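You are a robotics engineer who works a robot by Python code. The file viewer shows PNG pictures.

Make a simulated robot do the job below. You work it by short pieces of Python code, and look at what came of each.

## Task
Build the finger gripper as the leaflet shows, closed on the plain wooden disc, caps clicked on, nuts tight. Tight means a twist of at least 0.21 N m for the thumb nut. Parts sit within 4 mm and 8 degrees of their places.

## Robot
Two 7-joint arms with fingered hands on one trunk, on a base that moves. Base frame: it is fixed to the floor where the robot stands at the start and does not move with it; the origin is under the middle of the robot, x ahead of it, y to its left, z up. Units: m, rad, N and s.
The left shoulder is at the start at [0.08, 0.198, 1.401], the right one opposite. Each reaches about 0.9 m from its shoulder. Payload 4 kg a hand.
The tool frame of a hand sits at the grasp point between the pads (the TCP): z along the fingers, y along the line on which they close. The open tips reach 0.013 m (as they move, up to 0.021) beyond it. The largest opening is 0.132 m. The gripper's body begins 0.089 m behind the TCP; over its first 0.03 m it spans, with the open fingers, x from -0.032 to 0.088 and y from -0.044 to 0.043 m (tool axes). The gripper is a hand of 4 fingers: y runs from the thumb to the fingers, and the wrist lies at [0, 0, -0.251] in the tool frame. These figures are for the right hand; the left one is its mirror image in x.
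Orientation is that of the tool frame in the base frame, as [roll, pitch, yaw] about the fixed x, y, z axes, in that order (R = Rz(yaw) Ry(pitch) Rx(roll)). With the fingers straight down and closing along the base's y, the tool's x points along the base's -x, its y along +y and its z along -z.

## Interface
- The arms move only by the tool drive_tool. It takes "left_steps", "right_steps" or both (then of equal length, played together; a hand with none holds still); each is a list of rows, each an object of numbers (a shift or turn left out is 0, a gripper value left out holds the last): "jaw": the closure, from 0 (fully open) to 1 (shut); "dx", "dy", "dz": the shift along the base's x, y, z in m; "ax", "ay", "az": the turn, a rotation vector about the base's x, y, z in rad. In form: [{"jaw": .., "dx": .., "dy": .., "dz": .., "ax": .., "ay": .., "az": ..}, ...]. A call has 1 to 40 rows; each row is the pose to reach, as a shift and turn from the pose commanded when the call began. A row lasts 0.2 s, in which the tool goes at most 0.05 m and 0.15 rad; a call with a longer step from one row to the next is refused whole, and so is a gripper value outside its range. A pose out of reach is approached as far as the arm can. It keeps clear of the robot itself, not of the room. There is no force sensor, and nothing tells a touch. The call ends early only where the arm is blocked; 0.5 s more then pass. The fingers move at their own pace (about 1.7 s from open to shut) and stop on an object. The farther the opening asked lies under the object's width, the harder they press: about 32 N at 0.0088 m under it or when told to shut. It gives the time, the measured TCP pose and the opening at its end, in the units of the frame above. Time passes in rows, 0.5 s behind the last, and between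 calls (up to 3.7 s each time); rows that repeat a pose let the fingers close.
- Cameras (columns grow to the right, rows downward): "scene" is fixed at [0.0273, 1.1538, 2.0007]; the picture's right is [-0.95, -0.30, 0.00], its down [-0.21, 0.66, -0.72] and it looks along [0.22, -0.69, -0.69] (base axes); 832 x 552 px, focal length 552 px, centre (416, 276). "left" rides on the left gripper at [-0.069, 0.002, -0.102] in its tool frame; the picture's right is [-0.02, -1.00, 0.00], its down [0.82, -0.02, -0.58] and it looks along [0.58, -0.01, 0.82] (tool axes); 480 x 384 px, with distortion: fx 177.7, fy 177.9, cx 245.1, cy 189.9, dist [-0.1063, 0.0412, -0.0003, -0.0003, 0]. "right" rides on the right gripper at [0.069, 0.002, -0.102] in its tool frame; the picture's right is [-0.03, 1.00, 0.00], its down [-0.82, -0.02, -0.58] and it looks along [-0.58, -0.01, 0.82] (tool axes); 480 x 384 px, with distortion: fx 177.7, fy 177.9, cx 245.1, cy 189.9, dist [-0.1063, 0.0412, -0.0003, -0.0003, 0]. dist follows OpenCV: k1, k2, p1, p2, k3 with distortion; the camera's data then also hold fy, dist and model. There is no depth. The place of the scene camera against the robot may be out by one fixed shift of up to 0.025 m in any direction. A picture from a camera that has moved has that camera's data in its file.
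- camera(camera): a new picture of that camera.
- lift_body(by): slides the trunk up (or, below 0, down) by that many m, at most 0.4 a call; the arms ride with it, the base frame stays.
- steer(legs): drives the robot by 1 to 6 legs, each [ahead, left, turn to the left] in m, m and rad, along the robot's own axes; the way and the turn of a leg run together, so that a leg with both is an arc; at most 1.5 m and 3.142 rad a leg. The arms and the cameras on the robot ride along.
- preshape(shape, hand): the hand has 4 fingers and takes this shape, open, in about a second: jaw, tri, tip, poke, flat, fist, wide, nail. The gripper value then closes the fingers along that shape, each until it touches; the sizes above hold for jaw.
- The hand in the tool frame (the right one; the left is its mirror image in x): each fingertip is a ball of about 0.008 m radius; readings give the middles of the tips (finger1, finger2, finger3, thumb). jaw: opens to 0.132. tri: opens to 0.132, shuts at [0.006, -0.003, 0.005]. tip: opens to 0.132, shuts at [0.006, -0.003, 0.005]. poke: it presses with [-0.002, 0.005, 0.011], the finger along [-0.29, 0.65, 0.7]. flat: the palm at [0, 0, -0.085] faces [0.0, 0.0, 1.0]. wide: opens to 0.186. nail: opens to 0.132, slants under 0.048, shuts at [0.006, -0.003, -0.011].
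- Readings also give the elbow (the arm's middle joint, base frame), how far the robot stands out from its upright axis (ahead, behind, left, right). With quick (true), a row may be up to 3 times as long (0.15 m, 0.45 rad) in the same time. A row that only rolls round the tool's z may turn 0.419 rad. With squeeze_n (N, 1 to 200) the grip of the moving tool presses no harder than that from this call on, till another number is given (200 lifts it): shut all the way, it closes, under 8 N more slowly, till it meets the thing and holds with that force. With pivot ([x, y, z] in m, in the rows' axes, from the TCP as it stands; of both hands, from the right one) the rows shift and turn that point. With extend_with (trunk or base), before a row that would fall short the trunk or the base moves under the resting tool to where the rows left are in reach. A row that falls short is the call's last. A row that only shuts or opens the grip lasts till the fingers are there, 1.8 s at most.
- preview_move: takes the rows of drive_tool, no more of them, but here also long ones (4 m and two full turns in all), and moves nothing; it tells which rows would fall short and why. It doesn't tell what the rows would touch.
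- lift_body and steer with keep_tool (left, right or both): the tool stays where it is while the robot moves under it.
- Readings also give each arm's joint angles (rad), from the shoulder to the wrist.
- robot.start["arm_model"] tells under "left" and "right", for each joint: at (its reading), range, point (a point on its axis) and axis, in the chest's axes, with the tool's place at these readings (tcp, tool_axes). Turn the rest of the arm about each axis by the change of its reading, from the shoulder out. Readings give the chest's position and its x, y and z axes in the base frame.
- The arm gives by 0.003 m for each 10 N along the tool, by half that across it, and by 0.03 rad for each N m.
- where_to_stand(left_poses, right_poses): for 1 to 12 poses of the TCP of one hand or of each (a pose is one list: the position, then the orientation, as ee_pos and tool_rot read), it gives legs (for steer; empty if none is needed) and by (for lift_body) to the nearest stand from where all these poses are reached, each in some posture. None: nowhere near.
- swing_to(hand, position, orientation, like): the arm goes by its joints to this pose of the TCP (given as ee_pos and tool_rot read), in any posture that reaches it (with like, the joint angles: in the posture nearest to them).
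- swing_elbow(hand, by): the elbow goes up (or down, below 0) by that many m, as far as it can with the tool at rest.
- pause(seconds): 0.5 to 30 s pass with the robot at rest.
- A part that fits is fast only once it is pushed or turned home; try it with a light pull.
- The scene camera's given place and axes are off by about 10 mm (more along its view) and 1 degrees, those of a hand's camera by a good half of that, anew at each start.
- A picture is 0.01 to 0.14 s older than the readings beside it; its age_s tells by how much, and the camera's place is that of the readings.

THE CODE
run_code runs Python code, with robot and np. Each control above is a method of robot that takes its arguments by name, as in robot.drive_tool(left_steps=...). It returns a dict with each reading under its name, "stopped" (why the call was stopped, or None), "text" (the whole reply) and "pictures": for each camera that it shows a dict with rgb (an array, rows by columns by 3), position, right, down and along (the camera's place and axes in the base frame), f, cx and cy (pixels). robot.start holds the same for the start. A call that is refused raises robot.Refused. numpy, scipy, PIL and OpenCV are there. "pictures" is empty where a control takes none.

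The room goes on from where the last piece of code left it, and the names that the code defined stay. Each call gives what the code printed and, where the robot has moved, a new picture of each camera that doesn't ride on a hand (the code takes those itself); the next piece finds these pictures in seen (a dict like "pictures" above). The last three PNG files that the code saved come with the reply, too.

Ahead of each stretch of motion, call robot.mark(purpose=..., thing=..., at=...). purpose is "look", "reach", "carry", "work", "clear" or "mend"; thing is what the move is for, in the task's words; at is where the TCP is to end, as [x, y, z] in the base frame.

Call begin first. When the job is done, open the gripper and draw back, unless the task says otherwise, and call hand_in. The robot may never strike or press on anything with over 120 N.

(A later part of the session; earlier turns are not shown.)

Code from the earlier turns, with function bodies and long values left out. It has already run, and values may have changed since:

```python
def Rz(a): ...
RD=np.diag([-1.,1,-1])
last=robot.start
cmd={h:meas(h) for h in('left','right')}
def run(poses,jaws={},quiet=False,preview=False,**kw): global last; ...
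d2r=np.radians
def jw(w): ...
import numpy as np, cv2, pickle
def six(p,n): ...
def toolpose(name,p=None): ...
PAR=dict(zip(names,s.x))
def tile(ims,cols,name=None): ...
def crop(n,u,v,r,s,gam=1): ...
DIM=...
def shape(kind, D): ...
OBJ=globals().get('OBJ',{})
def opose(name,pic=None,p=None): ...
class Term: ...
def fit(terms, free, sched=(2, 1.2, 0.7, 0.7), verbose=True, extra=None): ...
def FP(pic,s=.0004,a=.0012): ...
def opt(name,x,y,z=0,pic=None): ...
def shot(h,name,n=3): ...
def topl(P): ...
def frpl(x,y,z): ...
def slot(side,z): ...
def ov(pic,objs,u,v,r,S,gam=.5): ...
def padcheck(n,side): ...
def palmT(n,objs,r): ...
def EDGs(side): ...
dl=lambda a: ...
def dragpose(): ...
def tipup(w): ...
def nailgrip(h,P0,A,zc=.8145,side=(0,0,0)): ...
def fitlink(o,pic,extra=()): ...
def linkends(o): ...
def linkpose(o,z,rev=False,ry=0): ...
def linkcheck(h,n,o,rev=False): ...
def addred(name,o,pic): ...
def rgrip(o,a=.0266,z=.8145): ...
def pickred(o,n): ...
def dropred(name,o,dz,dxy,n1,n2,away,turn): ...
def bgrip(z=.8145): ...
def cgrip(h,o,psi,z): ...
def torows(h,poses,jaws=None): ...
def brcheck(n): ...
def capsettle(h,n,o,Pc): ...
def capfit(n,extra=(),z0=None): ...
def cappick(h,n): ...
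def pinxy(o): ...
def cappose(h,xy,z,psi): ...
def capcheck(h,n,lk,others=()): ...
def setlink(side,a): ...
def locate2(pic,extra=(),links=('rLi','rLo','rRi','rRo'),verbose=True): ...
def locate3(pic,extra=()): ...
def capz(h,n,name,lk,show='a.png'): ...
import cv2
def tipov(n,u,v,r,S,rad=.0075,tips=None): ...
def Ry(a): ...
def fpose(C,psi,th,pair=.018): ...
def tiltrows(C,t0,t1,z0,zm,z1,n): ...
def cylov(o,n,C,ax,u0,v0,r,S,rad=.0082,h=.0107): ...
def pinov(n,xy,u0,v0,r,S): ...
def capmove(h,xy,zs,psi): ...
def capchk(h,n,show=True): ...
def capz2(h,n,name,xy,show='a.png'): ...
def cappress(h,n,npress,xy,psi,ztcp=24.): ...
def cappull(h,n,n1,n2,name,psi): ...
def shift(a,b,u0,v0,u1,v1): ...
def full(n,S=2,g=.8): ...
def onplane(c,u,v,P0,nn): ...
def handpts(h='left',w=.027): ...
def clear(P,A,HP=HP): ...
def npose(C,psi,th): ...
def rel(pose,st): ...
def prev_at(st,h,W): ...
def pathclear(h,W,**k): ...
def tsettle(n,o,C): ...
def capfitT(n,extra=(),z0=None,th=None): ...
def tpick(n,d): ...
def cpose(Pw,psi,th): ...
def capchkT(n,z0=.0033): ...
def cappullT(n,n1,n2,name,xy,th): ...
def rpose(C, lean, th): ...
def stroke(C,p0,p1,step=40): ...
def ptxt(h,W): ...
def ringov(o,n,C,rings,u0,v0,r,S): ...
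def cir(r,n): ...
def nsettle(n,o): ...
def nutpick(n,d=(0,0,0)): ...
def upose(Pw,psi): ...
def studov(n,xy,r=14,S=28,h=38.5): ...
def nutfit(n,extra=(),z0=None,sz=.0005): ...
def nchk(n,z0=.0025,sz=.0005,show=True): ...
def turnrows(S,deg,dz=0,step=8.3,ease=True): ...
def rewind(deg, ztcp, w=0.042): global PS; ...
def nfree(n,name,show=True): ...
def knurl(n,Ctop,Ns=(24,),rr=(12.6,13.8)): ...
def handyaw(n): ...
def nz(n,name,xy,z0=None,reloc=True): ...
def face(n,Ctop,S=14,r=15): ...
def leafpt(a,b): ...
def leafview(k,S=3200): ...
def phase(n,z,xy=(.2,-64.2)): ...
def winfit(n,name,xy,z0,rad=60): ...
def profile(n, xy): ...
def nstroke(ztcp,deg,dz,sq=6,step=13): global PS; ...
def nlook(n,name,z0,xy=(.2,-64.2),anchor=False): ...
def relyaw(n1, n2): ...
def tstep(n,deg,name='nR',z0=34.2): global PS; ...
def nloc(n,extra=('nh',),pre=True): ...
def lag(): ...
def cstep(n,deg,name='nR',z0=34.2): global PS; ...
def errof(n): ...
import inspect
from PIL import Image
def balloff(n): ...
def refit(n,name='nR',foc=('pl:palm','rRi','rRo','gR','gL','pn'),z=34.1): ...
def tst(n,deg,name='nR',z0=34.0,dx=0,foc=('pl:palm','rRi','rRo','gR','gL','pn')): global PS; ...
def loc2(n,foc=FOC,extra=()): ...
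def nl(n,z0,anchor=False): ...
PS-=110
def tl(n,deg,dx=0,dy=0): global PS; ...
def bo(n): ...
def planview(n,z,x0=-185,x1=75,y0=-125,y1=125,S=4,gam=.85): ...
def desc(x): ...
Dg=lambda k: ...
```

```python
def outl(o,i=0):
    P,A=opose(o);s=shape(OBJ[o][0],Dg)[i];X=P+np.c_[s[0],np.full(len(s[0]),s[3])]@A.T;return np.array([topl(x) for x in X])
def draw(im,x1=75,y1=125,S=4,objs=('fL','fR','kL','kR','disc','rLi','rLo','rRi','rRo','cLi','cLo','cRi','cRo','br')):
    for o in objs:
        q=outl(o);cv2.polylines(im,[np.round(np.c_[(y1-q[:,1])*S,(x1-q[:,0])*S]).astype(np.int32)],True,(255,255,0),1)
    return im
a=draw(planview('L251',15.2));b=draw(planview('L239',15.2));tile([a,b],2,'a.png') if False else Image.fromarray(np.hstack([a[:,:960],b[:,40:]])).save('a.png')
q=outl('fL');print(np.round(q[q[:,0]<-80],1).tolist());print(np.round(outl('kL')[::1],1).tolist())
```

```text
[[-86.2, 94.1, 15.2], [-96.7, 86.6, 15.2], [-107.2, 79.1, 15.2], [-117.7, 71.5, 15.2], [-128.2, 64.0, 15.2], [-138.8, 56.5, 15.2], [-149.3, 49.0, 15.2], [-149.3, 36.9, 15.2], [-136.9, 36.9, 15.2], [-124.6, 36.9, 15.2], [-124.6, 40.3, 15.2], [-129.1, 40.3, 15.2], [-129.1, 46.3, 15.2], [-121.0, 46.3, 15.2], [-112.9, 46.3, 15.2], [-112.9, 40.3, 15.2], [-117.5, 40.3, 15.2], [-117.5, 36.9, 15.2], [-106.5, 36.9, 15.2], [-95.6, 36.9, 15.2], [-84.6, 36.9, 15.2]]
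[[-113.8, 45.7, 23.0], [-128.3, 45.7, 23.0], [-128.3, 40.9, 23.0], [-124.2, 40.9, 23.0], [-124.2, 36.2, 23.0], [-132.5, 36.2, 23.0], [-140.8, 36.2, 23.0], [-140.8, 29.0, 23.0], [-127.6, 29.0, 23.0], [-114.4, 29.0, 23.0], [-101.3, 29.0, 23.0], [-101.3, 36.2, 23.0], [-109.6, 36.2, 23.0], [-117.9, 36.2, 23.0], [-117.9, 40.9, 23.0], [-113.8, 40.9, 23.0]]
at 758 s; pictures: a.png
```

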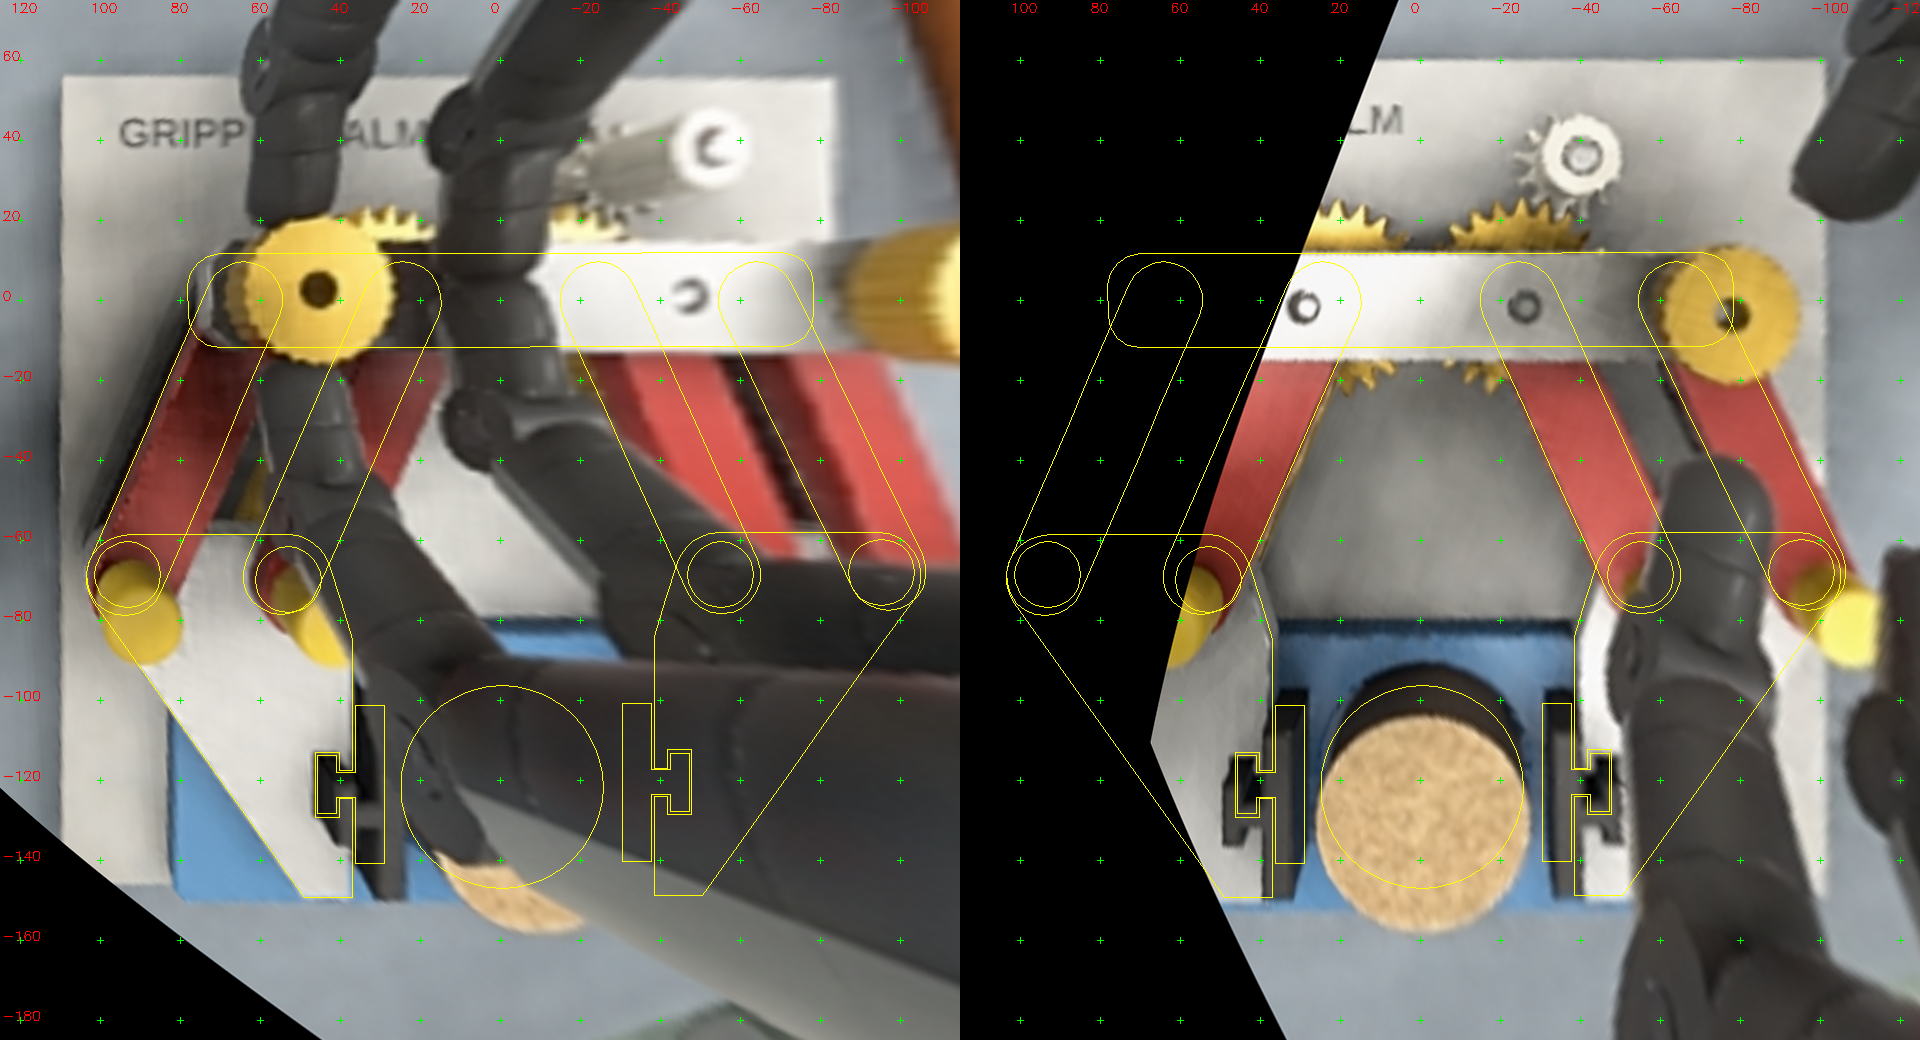

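```python
P,A=cmd['left'];print(PS,topl(P))
YP=np.degrees(np.arctan2(*(frpl(1,0,0)-frpl(0,0,0))[1::-1]));print(YP)
psiT=-360+YP;AT=Rz(d2r(psiT))@RD;PT=frpl(-163,-.6,58)
rowsA=[(P,A)]*3+[(P+[0,0,.010],A),(P+[0,0,.026],A)]
P1=P+[0,0,.026];C1=P1+[-.01,-.004,.035];C2=PT+[.03,.01,.035]
tt=np.linspace(0,1,200)[:,None];Bz=(1-tt)**3*P1+3*tt*(1-tt)**2*C1+3*tt**2*(1-tt)*C2+tt**3*PT;Ls=np.r_[0,np.cumsum(np.linalg.norm(np.diff(Bz,axis=0),axis=1))]
w=np.array([.7,.9,1,1,1,1,1,.8,.5]);f=np.cumsum(w)/w.sum()
rowsB=[(np.array([np.interp(s*Ls[-1],Ls,Bz[:,k]) for k in range(3)]),Rz(d2r((psiT-PS)*s))@A) for s in f]
jB=[jw(.040)]*5+[jw(x) for x in np.linspace(.055,.126,7)]+[jw(.126)]*2
print(np.round([topl(r[0]) for r in rowsA+rowsB]))
r=run({'left':rowsA+rowsB+[(frpl(-163,-.6,21.5),AT)]},preview=True)
```

```text
-326 [-16.6282  52.3321  33.5   ]
-1.4020954305125988
[[ -17.   52.   34.]
 [ -17.   52.   34.]
 [ -17.   52.   34.]
 [ -17.   52.   44.]
 [ -17.   52.   60.]
 [ -25.   49.   71.]
 [ -41.   43.   80.]
 [ -61.   36.   84.]
 [ -82.   29.   85.]
 [-102.   21.   84.]
 [-122.   14.   80.]
 [-141.    7.   73.]
 [-155.    2.   65.]
 [-163.   -1.   58.]]
every row is in reach
left fingertips at the last pose, as now bent (base frame): [[0.549, 0.4, 0.864], [0.513, 0.386, 0.864], [0.512, 0.377, 0.863], [0.548, 0.364, 0.863]]
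at 758 s; pictures: scene
```

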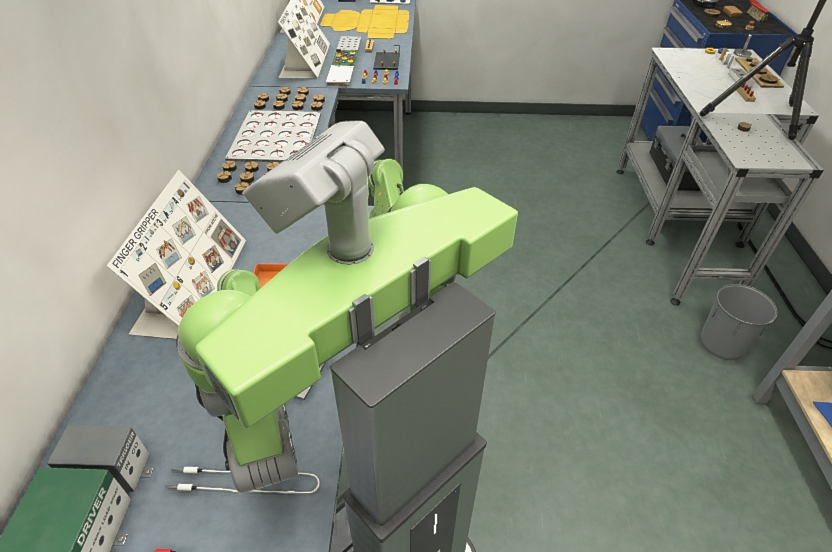

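```python
robot.mark(purpose='clear',thing='thumb nut',at=[float(x) for x in rowsA[-1][0]])
run({'left':rowsA},{'left':jB[:5]},quiet=True);assert not last['stopped']
shot('left','L260')
robot.mark(purpose='reach',thing='finger plates',at=[float(x) for x in frpl(-163,-.6,21.5)])
run({'left':rowsB},{'left':jB[5:]},quiet=True);PS=psiT;print(last['stopped'],last['left_fingertips'],last['left_width'],last['left_joint angles'])
shot('left','L261');tile([full('L260'),full('L261')],2,'a.png')
```

```text
None [[-0.0175, 0.0709, 0.0047], [0.0172, 0.0697, 0.0047], [0.0183, -0.071, 0.0055], [-0.0181, -0.0717, 0.005]] 0.122 [-0.853, -0.459, 1.241, 1.22, 1.121, -2.674, -2.258]
at 763 s; pictures: scene, a.png
```

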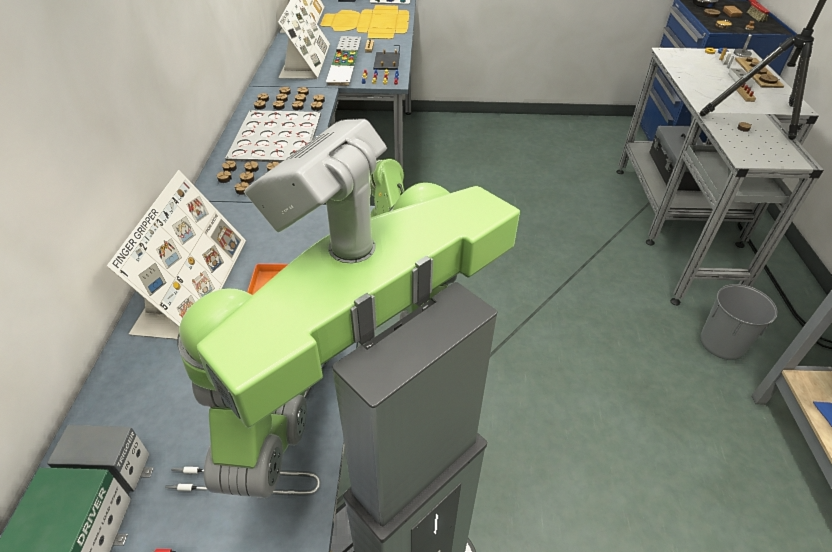

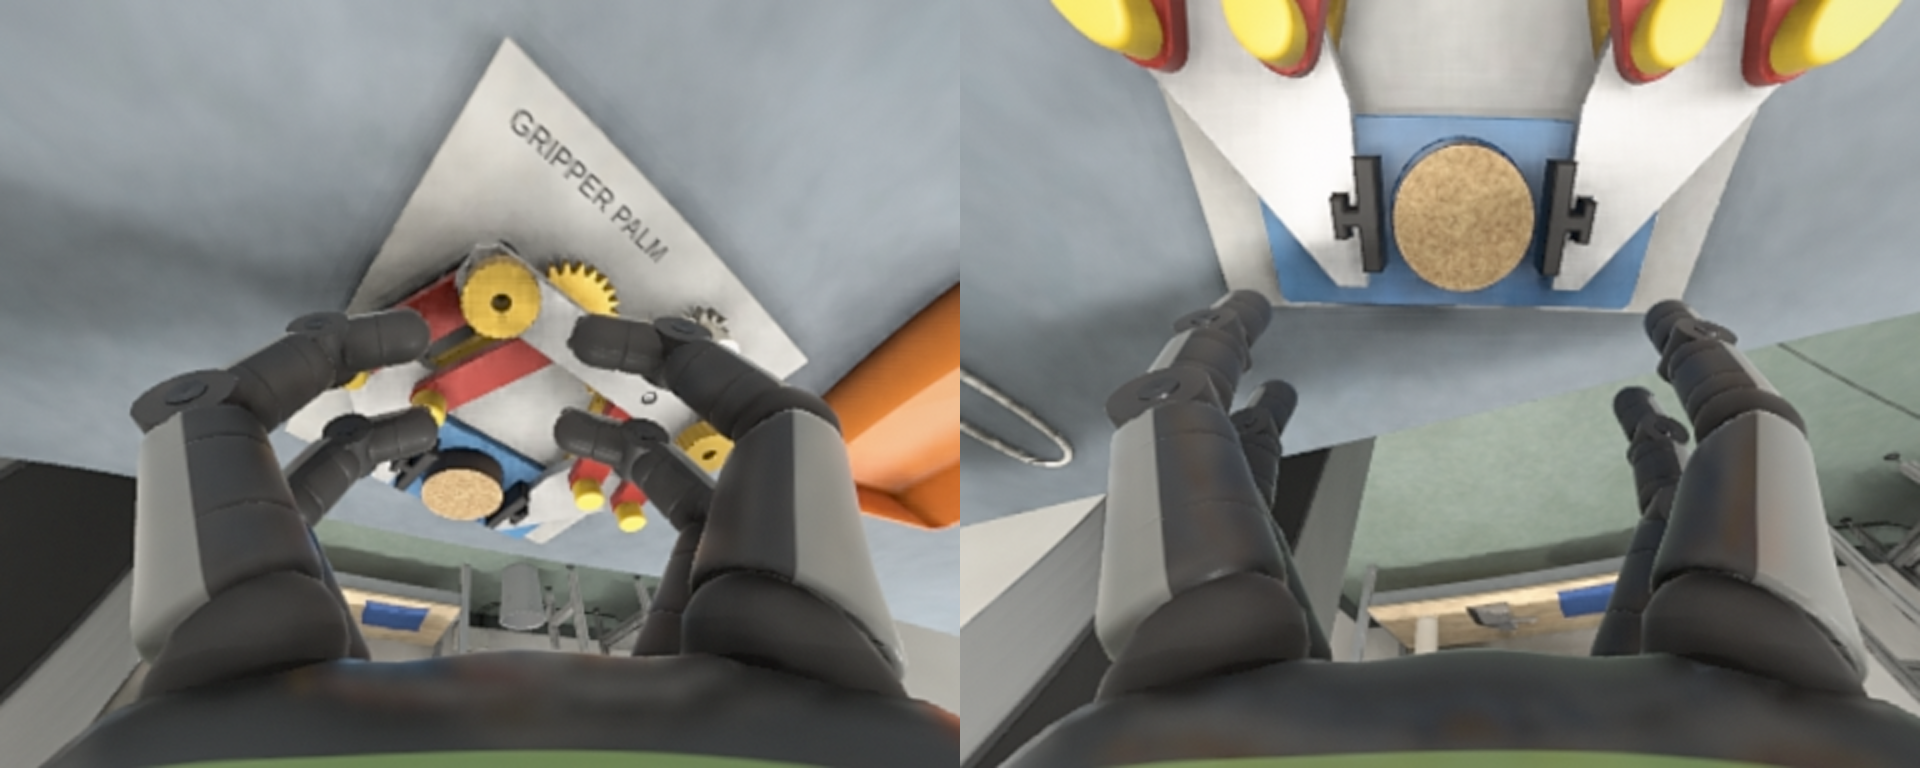

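```python
ASM=['fL','fR','kL','kR','disc','rRo','rRi','rLi','rLo','cLi','cLo','cRi','cRo','gL','gR']
def front(n,show=True):
    objs=['pl']+ASM
    for k in 'x y z rx ry rz'.split(): PAR[n+'.'+k]=0
    for sch in((4,3,2.5),(2,1.5,1.2,.7,.7)):
        T=[Term(n,objs,focus=o,r=5,dil=5,SS=3,sd=.1) for o in('pl','disc','fL','fR','kL','kR')]
        fr=dict(FP(n,.002,.002))
        for o in('fL','fR','kL','kR'): fr.update({o+'.x':.003,o+'.y':.005,o+'.rz':.03})
        fr.update({'disc.x':.001,'disc.y':.001})
        fit(T,fr,sched=sch,verbose=0)
    print(n,'corr',np.round(six(PAR,n)*1e3,1),[round(float(t.q),2) for t in T],'tcp',np.round(topl(toolpose(n)[0]),1))
    for o in('fL','fR','kL','kR','disc'): print('  ',o,np.round(six(PAR,o)[:3]*1e3,1),np.round(np.degrees(six(PAR,o)[5]),1))
    c=six(PAR,'disc')[:2]*1e3
    for o in('kL','kR'):
        q=outl(o);a,b=q[7,:2],q[10,:2];u=(b-a)/np.linalg.norm(b-a);print('   gap',o,'%.2f'%(abs(u[0]*(c-a)[1]-u[1]*(c-a)[0])-PAR['#disc.r']*1e3))
    if show: tile([crop(n,253,110,110,4,.9),ov(n,objs,253,110,110,4,.9)],2,'a.png')
SAVE=dict(PAR);front('L261')
```

```text
L261 corr [ 0.8 -0.5  0.2 -2.3  4.   1.8] [0.67, 0.66, 0.74, 0.68, 0.86, 0.86] tcp [-163.     0.2   56.9]
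   fL [-69.   53.8   8. ] 89.9
   fR [-68.2 -55.9   8. ] -89.9
   kL [-120.6   44.     8. ] 89.2
   kR [-120.3  -46.5    8. ] -89.5
   disc [-122.    -1.2    4.7] 0.0
   gap kL 5.72
   gap kR 5.77
at 763 s; pictures: a.png
```

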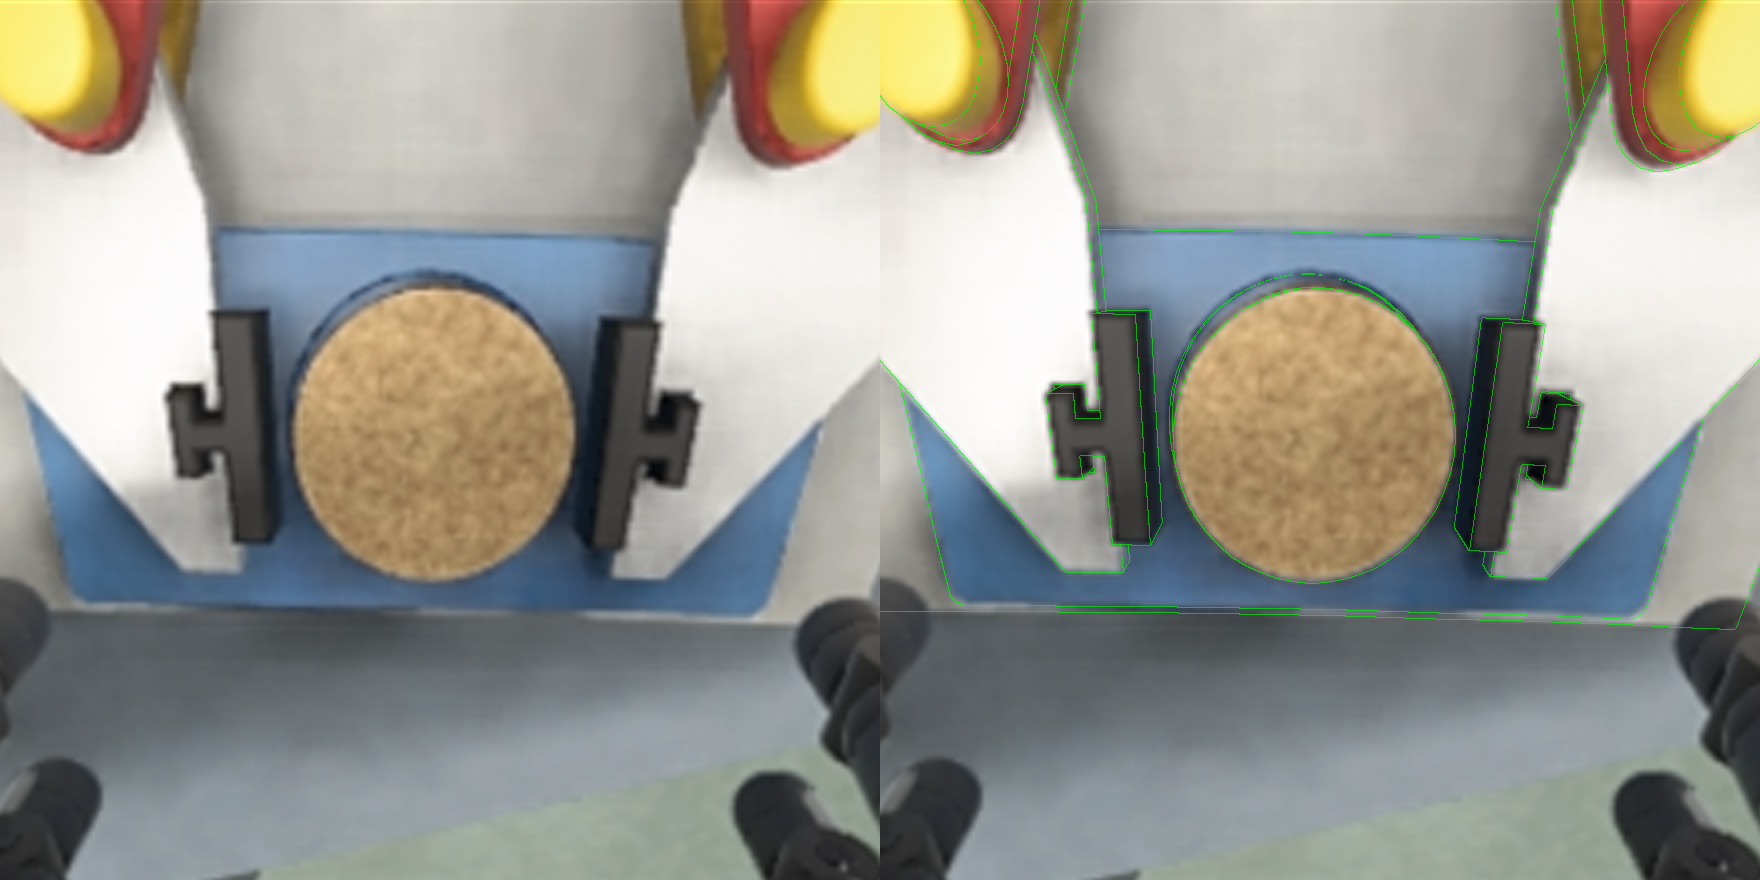

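```python
cmd['left']=(toolpose('L261')[0],cmd['left'][1])
run({'left':[(frpl(-163,-.6,z),AT) for z in(47,34,25,22.2)]},quiet=True)
shot('left','L262');front('L262',False);print(last['left_fingertips'],last['stopped'])
P,A=toolpose('L262');print(np.round([topl(P+A@np.array(t)) for t in last['left_fingertips']],1))
tile([crop('L262',253,140,130,3,.9),tipov('L262',253,140,130,3)],2,'a.png')
```

```text
L262 corr [ 0.4  0.2 -0.4 -5.7 -0.3  3.8] [0.6, 0.66, 0.64, 0.67, 0.73, 0.8] tcp [-161.4   -1.    22.9]
   fL [-68.9  53.8   8. ] 89.9
   fR [-68.1 -56.6   8. ] -90.1
   kL [-120.6   44.     8. ] 89.5
   kR [-120.2  -46.7    8. ] -89.1
   disc [-121.9   -1.3    4.7] 0.0
   gap kL 5.82
   gap kR 5.93
[[-0.0175, 0.0709, 0.0047], [0.0179, 0.071, 0.005], [0.0183, -0.071, 0.0055], [-0.0179, -0.0711, 0.0047]] None
[[-143.9   69.8   18. ]
 [-179.3   70.    17.6]
 [-179.7  -72.    17.6]
 [-143.5  -72.2   18.5]]
at 764 s; pictures: scene, a.png
```

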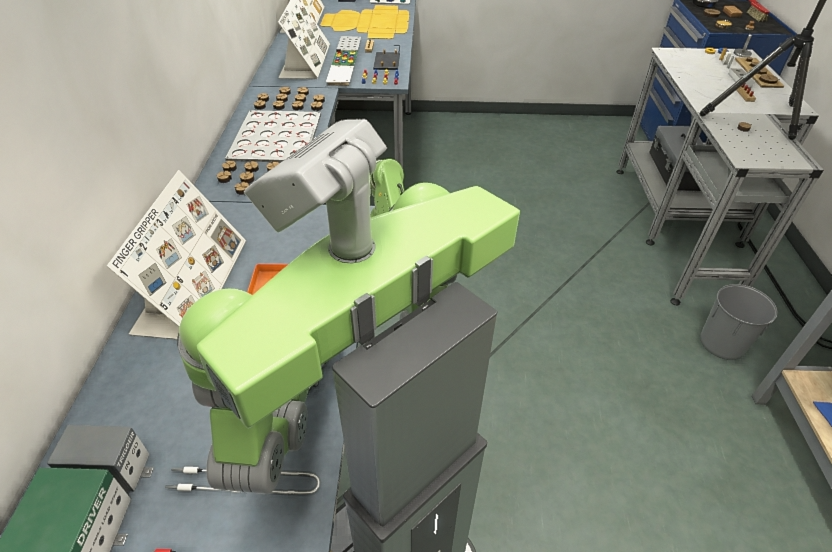

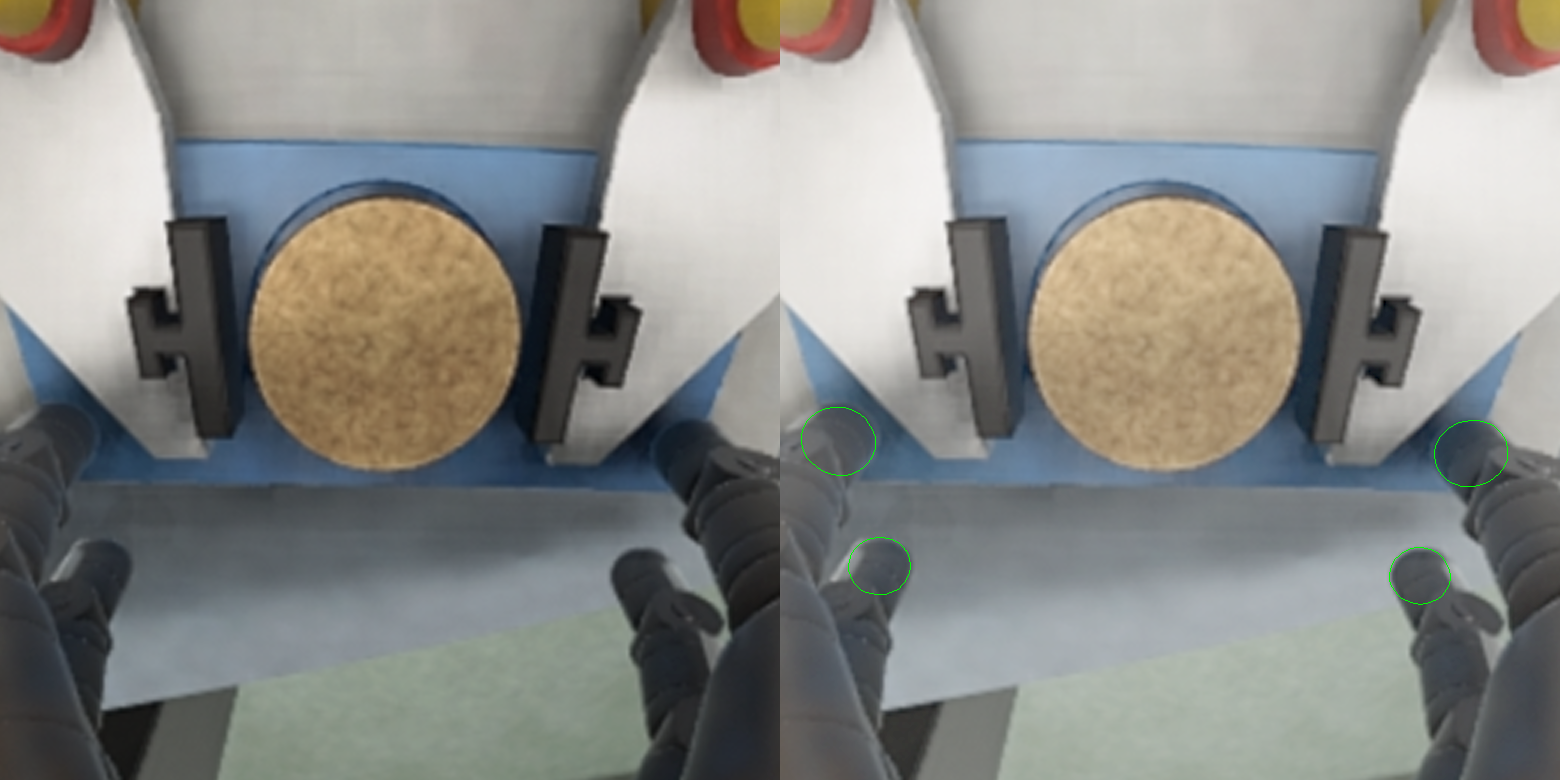

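```python
P,A=cmd['left'];P=P+[0,0,-.0015]+(frpl(-.3,.3,0)-frpl(0,0,0))
robot.mark(purpose='work',thing='finger plates',at=[float(x) for x in P])
ws=[.120,.114,.109,.104,.099,.094,.094,.094]
run({'left':[(P,A)]*len(ws)},{'left':[jw(w) for w in ws]},quiet=True,squeeze_n=6)
print(last['left_fingertips'],last['left_width'],last['stopped'])
shot('left','L263')
for o,s in(('fL',-1),('kL',-1),('fR',1),('kR',1)): PAR[o+'.y']+=s*.0045;PAR[o+'.x']-=.0016
front('L263')
P,A=toolpose('L263');print(np.round([topl(P+A@np.array(t)) for t in last['left_fingertips']],1))
Image.fromarray(crop('L263',253,140,130,5,.9)).save('b.png')
```

```text
[[-0.0186, 0.0498, 0.0057], [0.0184, 0.0429, 0.0055], [0.018, -0.0429, 0.0062], [-0.0178, -0.0504, 0.0059]] 0.0842 None
L263 corr [ 2.8  0.6 -2.1  3.6  3.   5.6] [0.22, 0.66, 0.06, 0.17, 0.31, 0.44] tcp [-164.5   -2.7   22.8]
   fL [-64.6  56.3   8. ] 92.7
   fR [-68.3 -48.4   8. ] -87.8
   kL [-116.6   41.7    8. ] 92.4
   kR [-117.7  -43.8    8. ] -89.5
   disc [-122.7   -2.8    4.7] 0.0
   gap kL 4.69
   gap kR 1.52
[[-146.3   47.3   17.7]
 [-183.3   40.1   17.8]
 [-182.   -45.7   16.2]
 [-146.2  -52.9   16.4]]
at 767 s; pictures: scene, a.png, b.png
```

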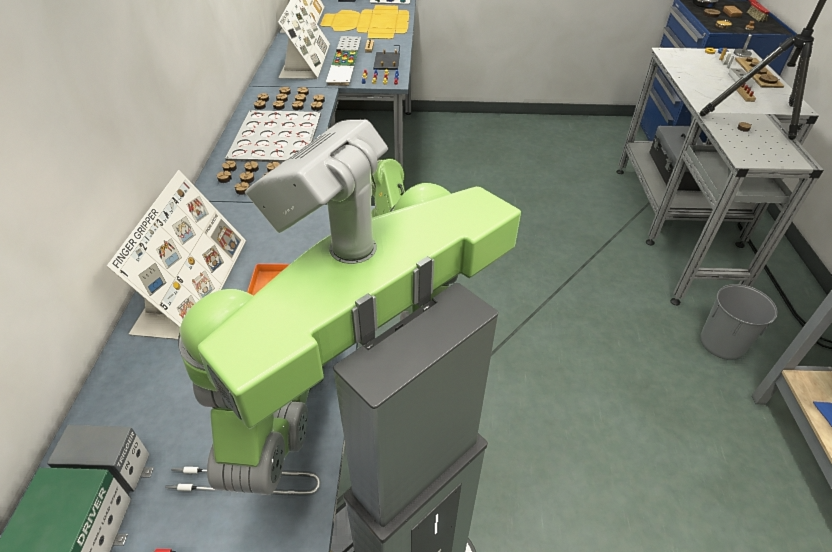

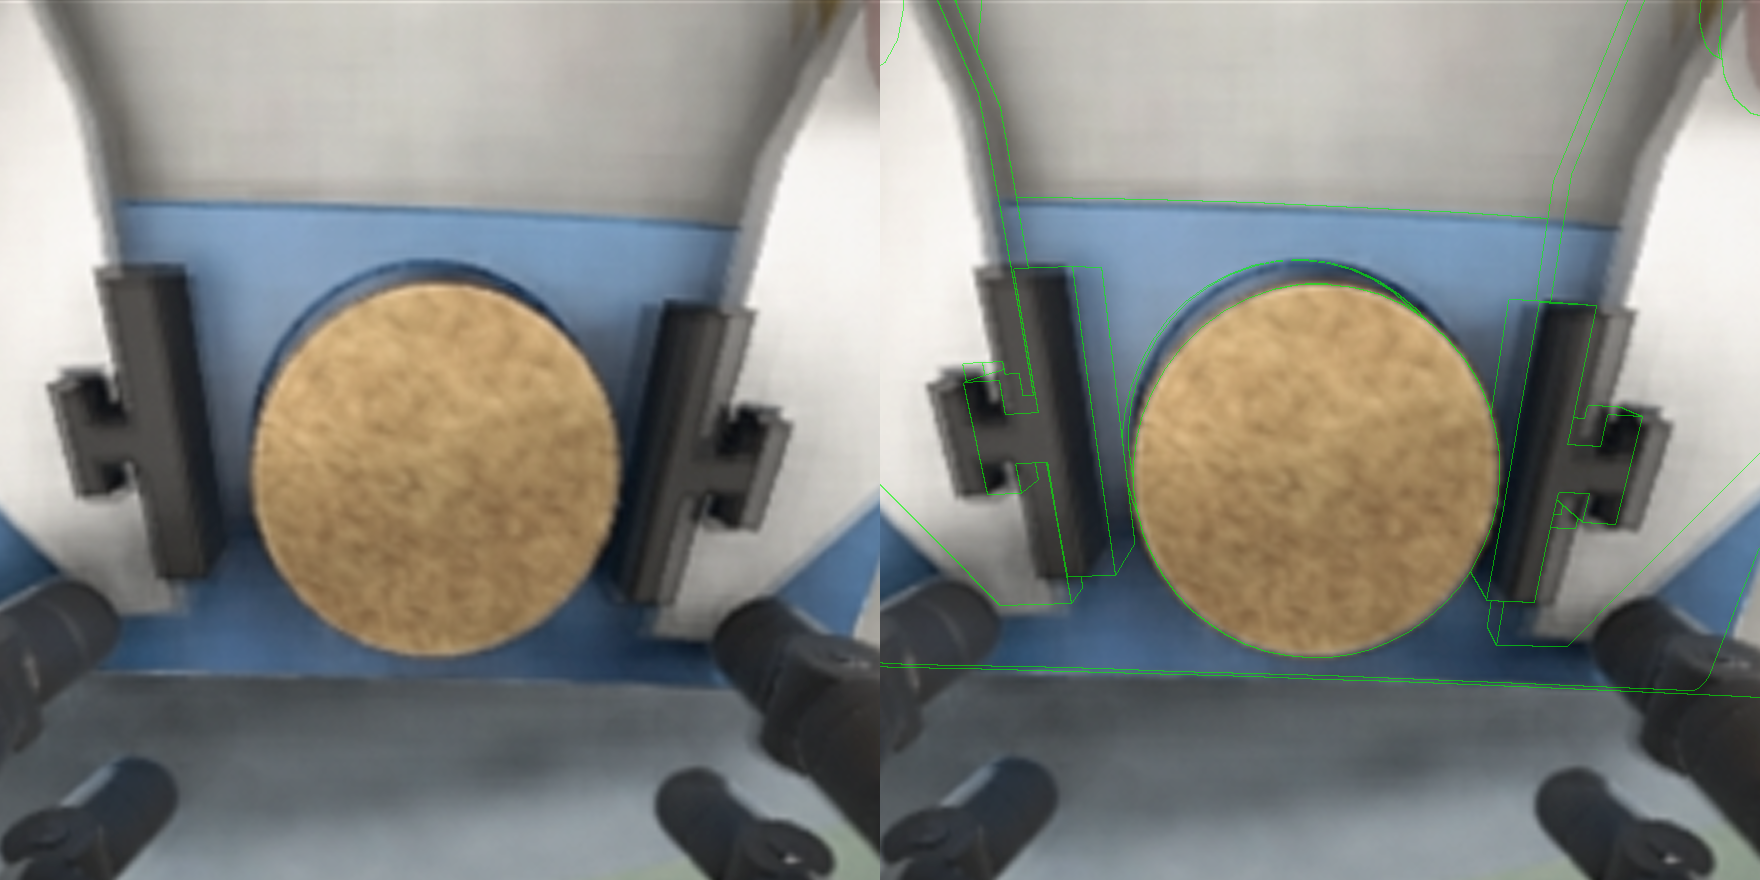

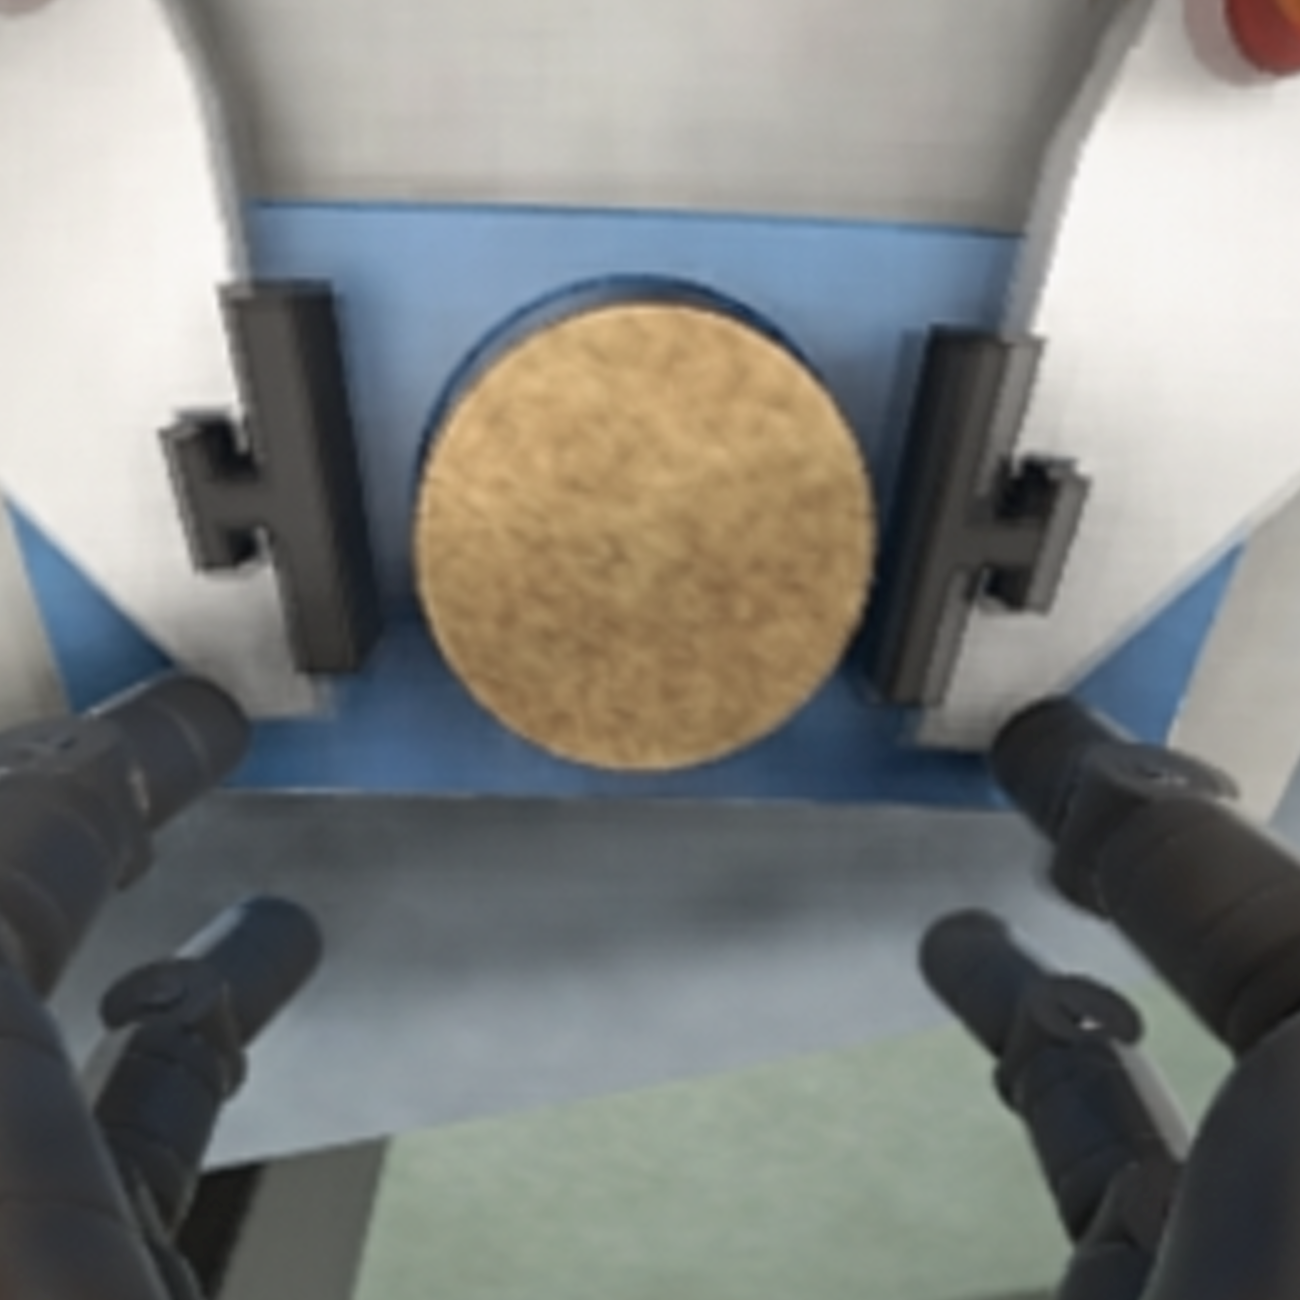

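```python
shot('left','L264');Image.fromarray(crop('L264',253,140,140,5,.9)).save('b.png')
Image.fromarray(full('L264')).save('a.png');print(last['text'])
```

```text
time_s: 766.6
left_ee_pos: [0.5267, 0.3789, 0.8559]
left_tool_rot: [3.135, 0.004, 3.121]
left_width: 0.0842
left_shape: nail
left_fingertips: [[-0.0186, 0.0498, 0.0057], [0.0184, 0.0429, 0.0055], [0.018, -0.0429, 0.0062], [-0.0178, -0.0504, 0.0059]]
left_joint angles: [-0.857, -0.407, 1.091, 1.267, 1.026, -2.559, -2.339]
left_elbow: [0.4681, 0.6712, 1.0291]
right_ee_pos: [0.4743, 0.0315, 0.9529]
right_tool_rot: [3.141, 0.002, -1.922]
right_width: 0.0241
right_shape: nail
right_fingertips: [[0.0175, 0.0213, -0.0114], [-0.0182, 0.0199, -0.0108], [-0.0188, -0.0194, -0.011], [0.0174, -0.0211, -0.0103]]
right_joint angles: [0.525, -0.291, 1.618, 0.628, 2.11, 2.56, -1.716]
right_elbow: [0.3269, 0.2884, 1.1236]
left joints allow a turn about the tool's z of: [0.873, -5.585]
trunk travel left (down, up): [-0.699, 0.141]
robot x, y, heading: [0.2874, 0.6048, -0.508]
stands out: [0.516, 0.275, 0.332, 0.505]
chest position: [0.2849, 0.6034, 1.2897]
chest axes: [[0.8735, -0.4868, 0.0009], [0.4868, 0.8735, 0.0015], [-0.0015, -0.0009, 1.0]]
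at 767 s; pictures: b.png, a.png
```

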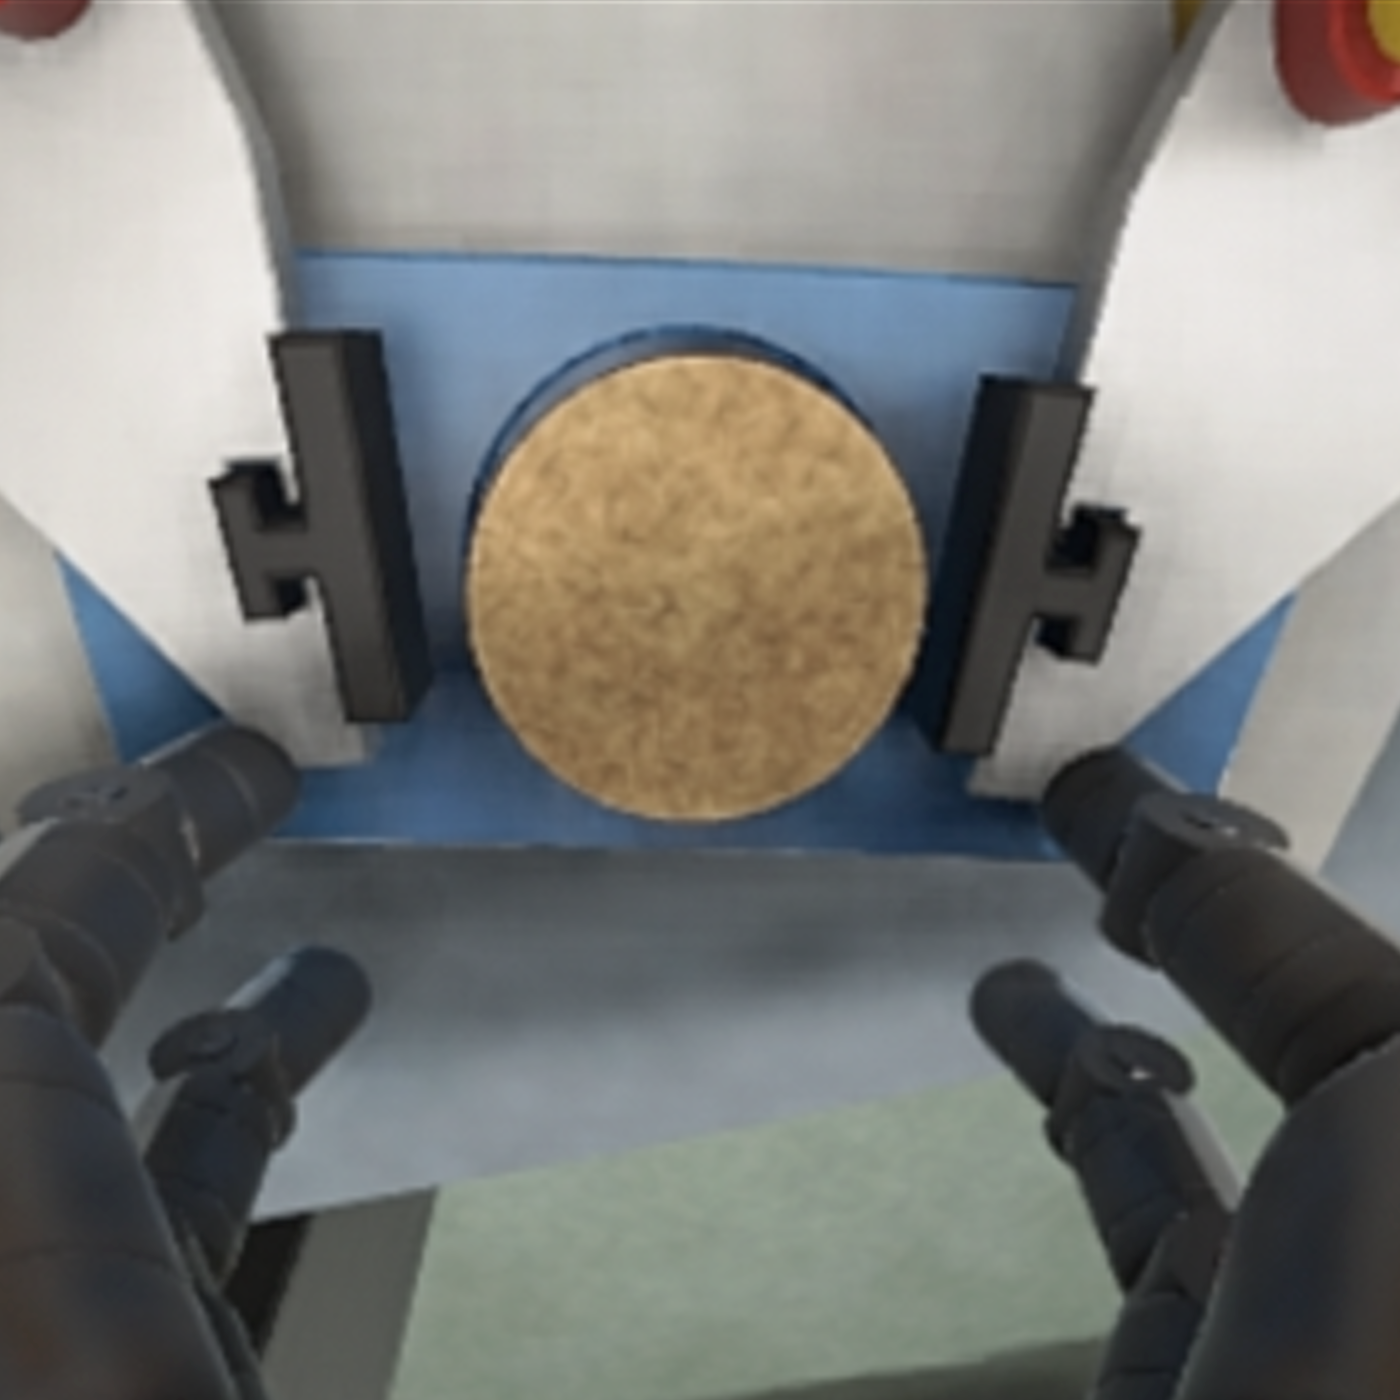

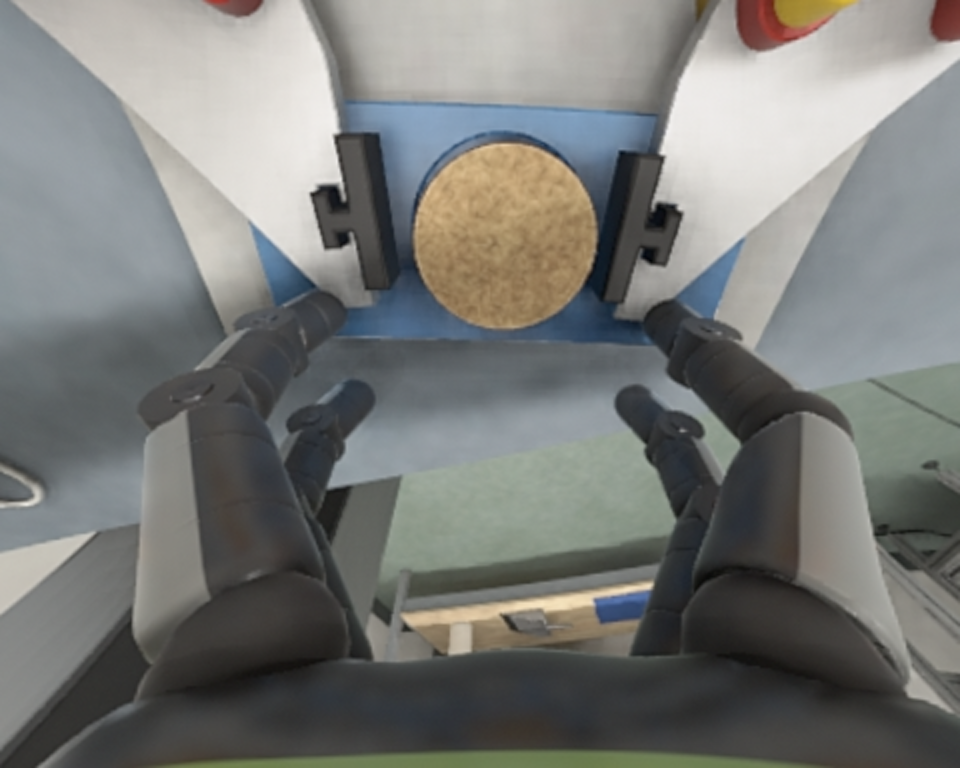

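```python
for k,v in SAVE.items():
    if k.split('.')[0] in('fL','fR','kL','kR','disc'): PAR[k]=v
setlink(1,d2r(180-28));setlink(-1,d2r(180+27))
front('L264')
P,A=toolpose('L264');print(np.round([topl(P+A@np.array(t)) for t in last['left_fingertips']],1))
```

```text
Traceback (most recent call last):
  File "code349", line 4, in <module>
    setlink(1,d2r(180-28));setlink(-1,d2r(180+27))
    ~~~~~~~^^^^^^^^^^^^^^^
  File "code188", line 4, in setlink
    p=topl(opt('g'+s,L,0));f='f'+s;PAR[f+'.x'],PAR[f+'.y']=p[0]*1e-3+.0002,p[1]*1e-3;PAR[f+'.rz']=side*np.pi/2
           ~~~^^^^^^^^^^^
  File "code22", line 10, in opt
    t,R=opose(name,pic);return t+R@np.array([x,y,z])
                                   ~~~~~~~~^^^^^^^^^
ValueError: setting an array element with a sequence. The requested array has an inhomogeneous shape after 1 dimensions. The detected shape was (3,) + inhomogeneous part.
at 767 s; pictures: none, as the robot has not moved
```

```python
L=PAR['#L']
setlink(1,d2r(180-28));setlink(-1,d2r(180+27))
front('L264')
P,A=toolpose('L264');print(np.round([topl(P+A@np.array(t)) for t in last['left_fingertips']],1))
```

```text
L264 corr [ 2.9  2.5 -2.9 -5.2  1.7  8.1] [0.68, 0.67, 0.78, 0.71, 0.84, 0.8] tcp [-164.4   -0.8   22.1]
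   fL [-65.7  61.1   8. ] 93.3
   fR [-66.3 -58.6   8. ] -91.9
   kL [-116.9   48.1    8. ] 93.1
   kR [-118.3  -46.2    8. ] -92.3
   disc [-122.6   -1.     4.7] 0.0
   gap kL 9.26
   gap kR 5.50
[[-146.3   49.2   16.5]
 [-183.3   41.9   16.6]
 [-181.8  -43.9   15.8]
 [-145.9  -51.    16.2]]
at 767 s; pictures: a.png
```

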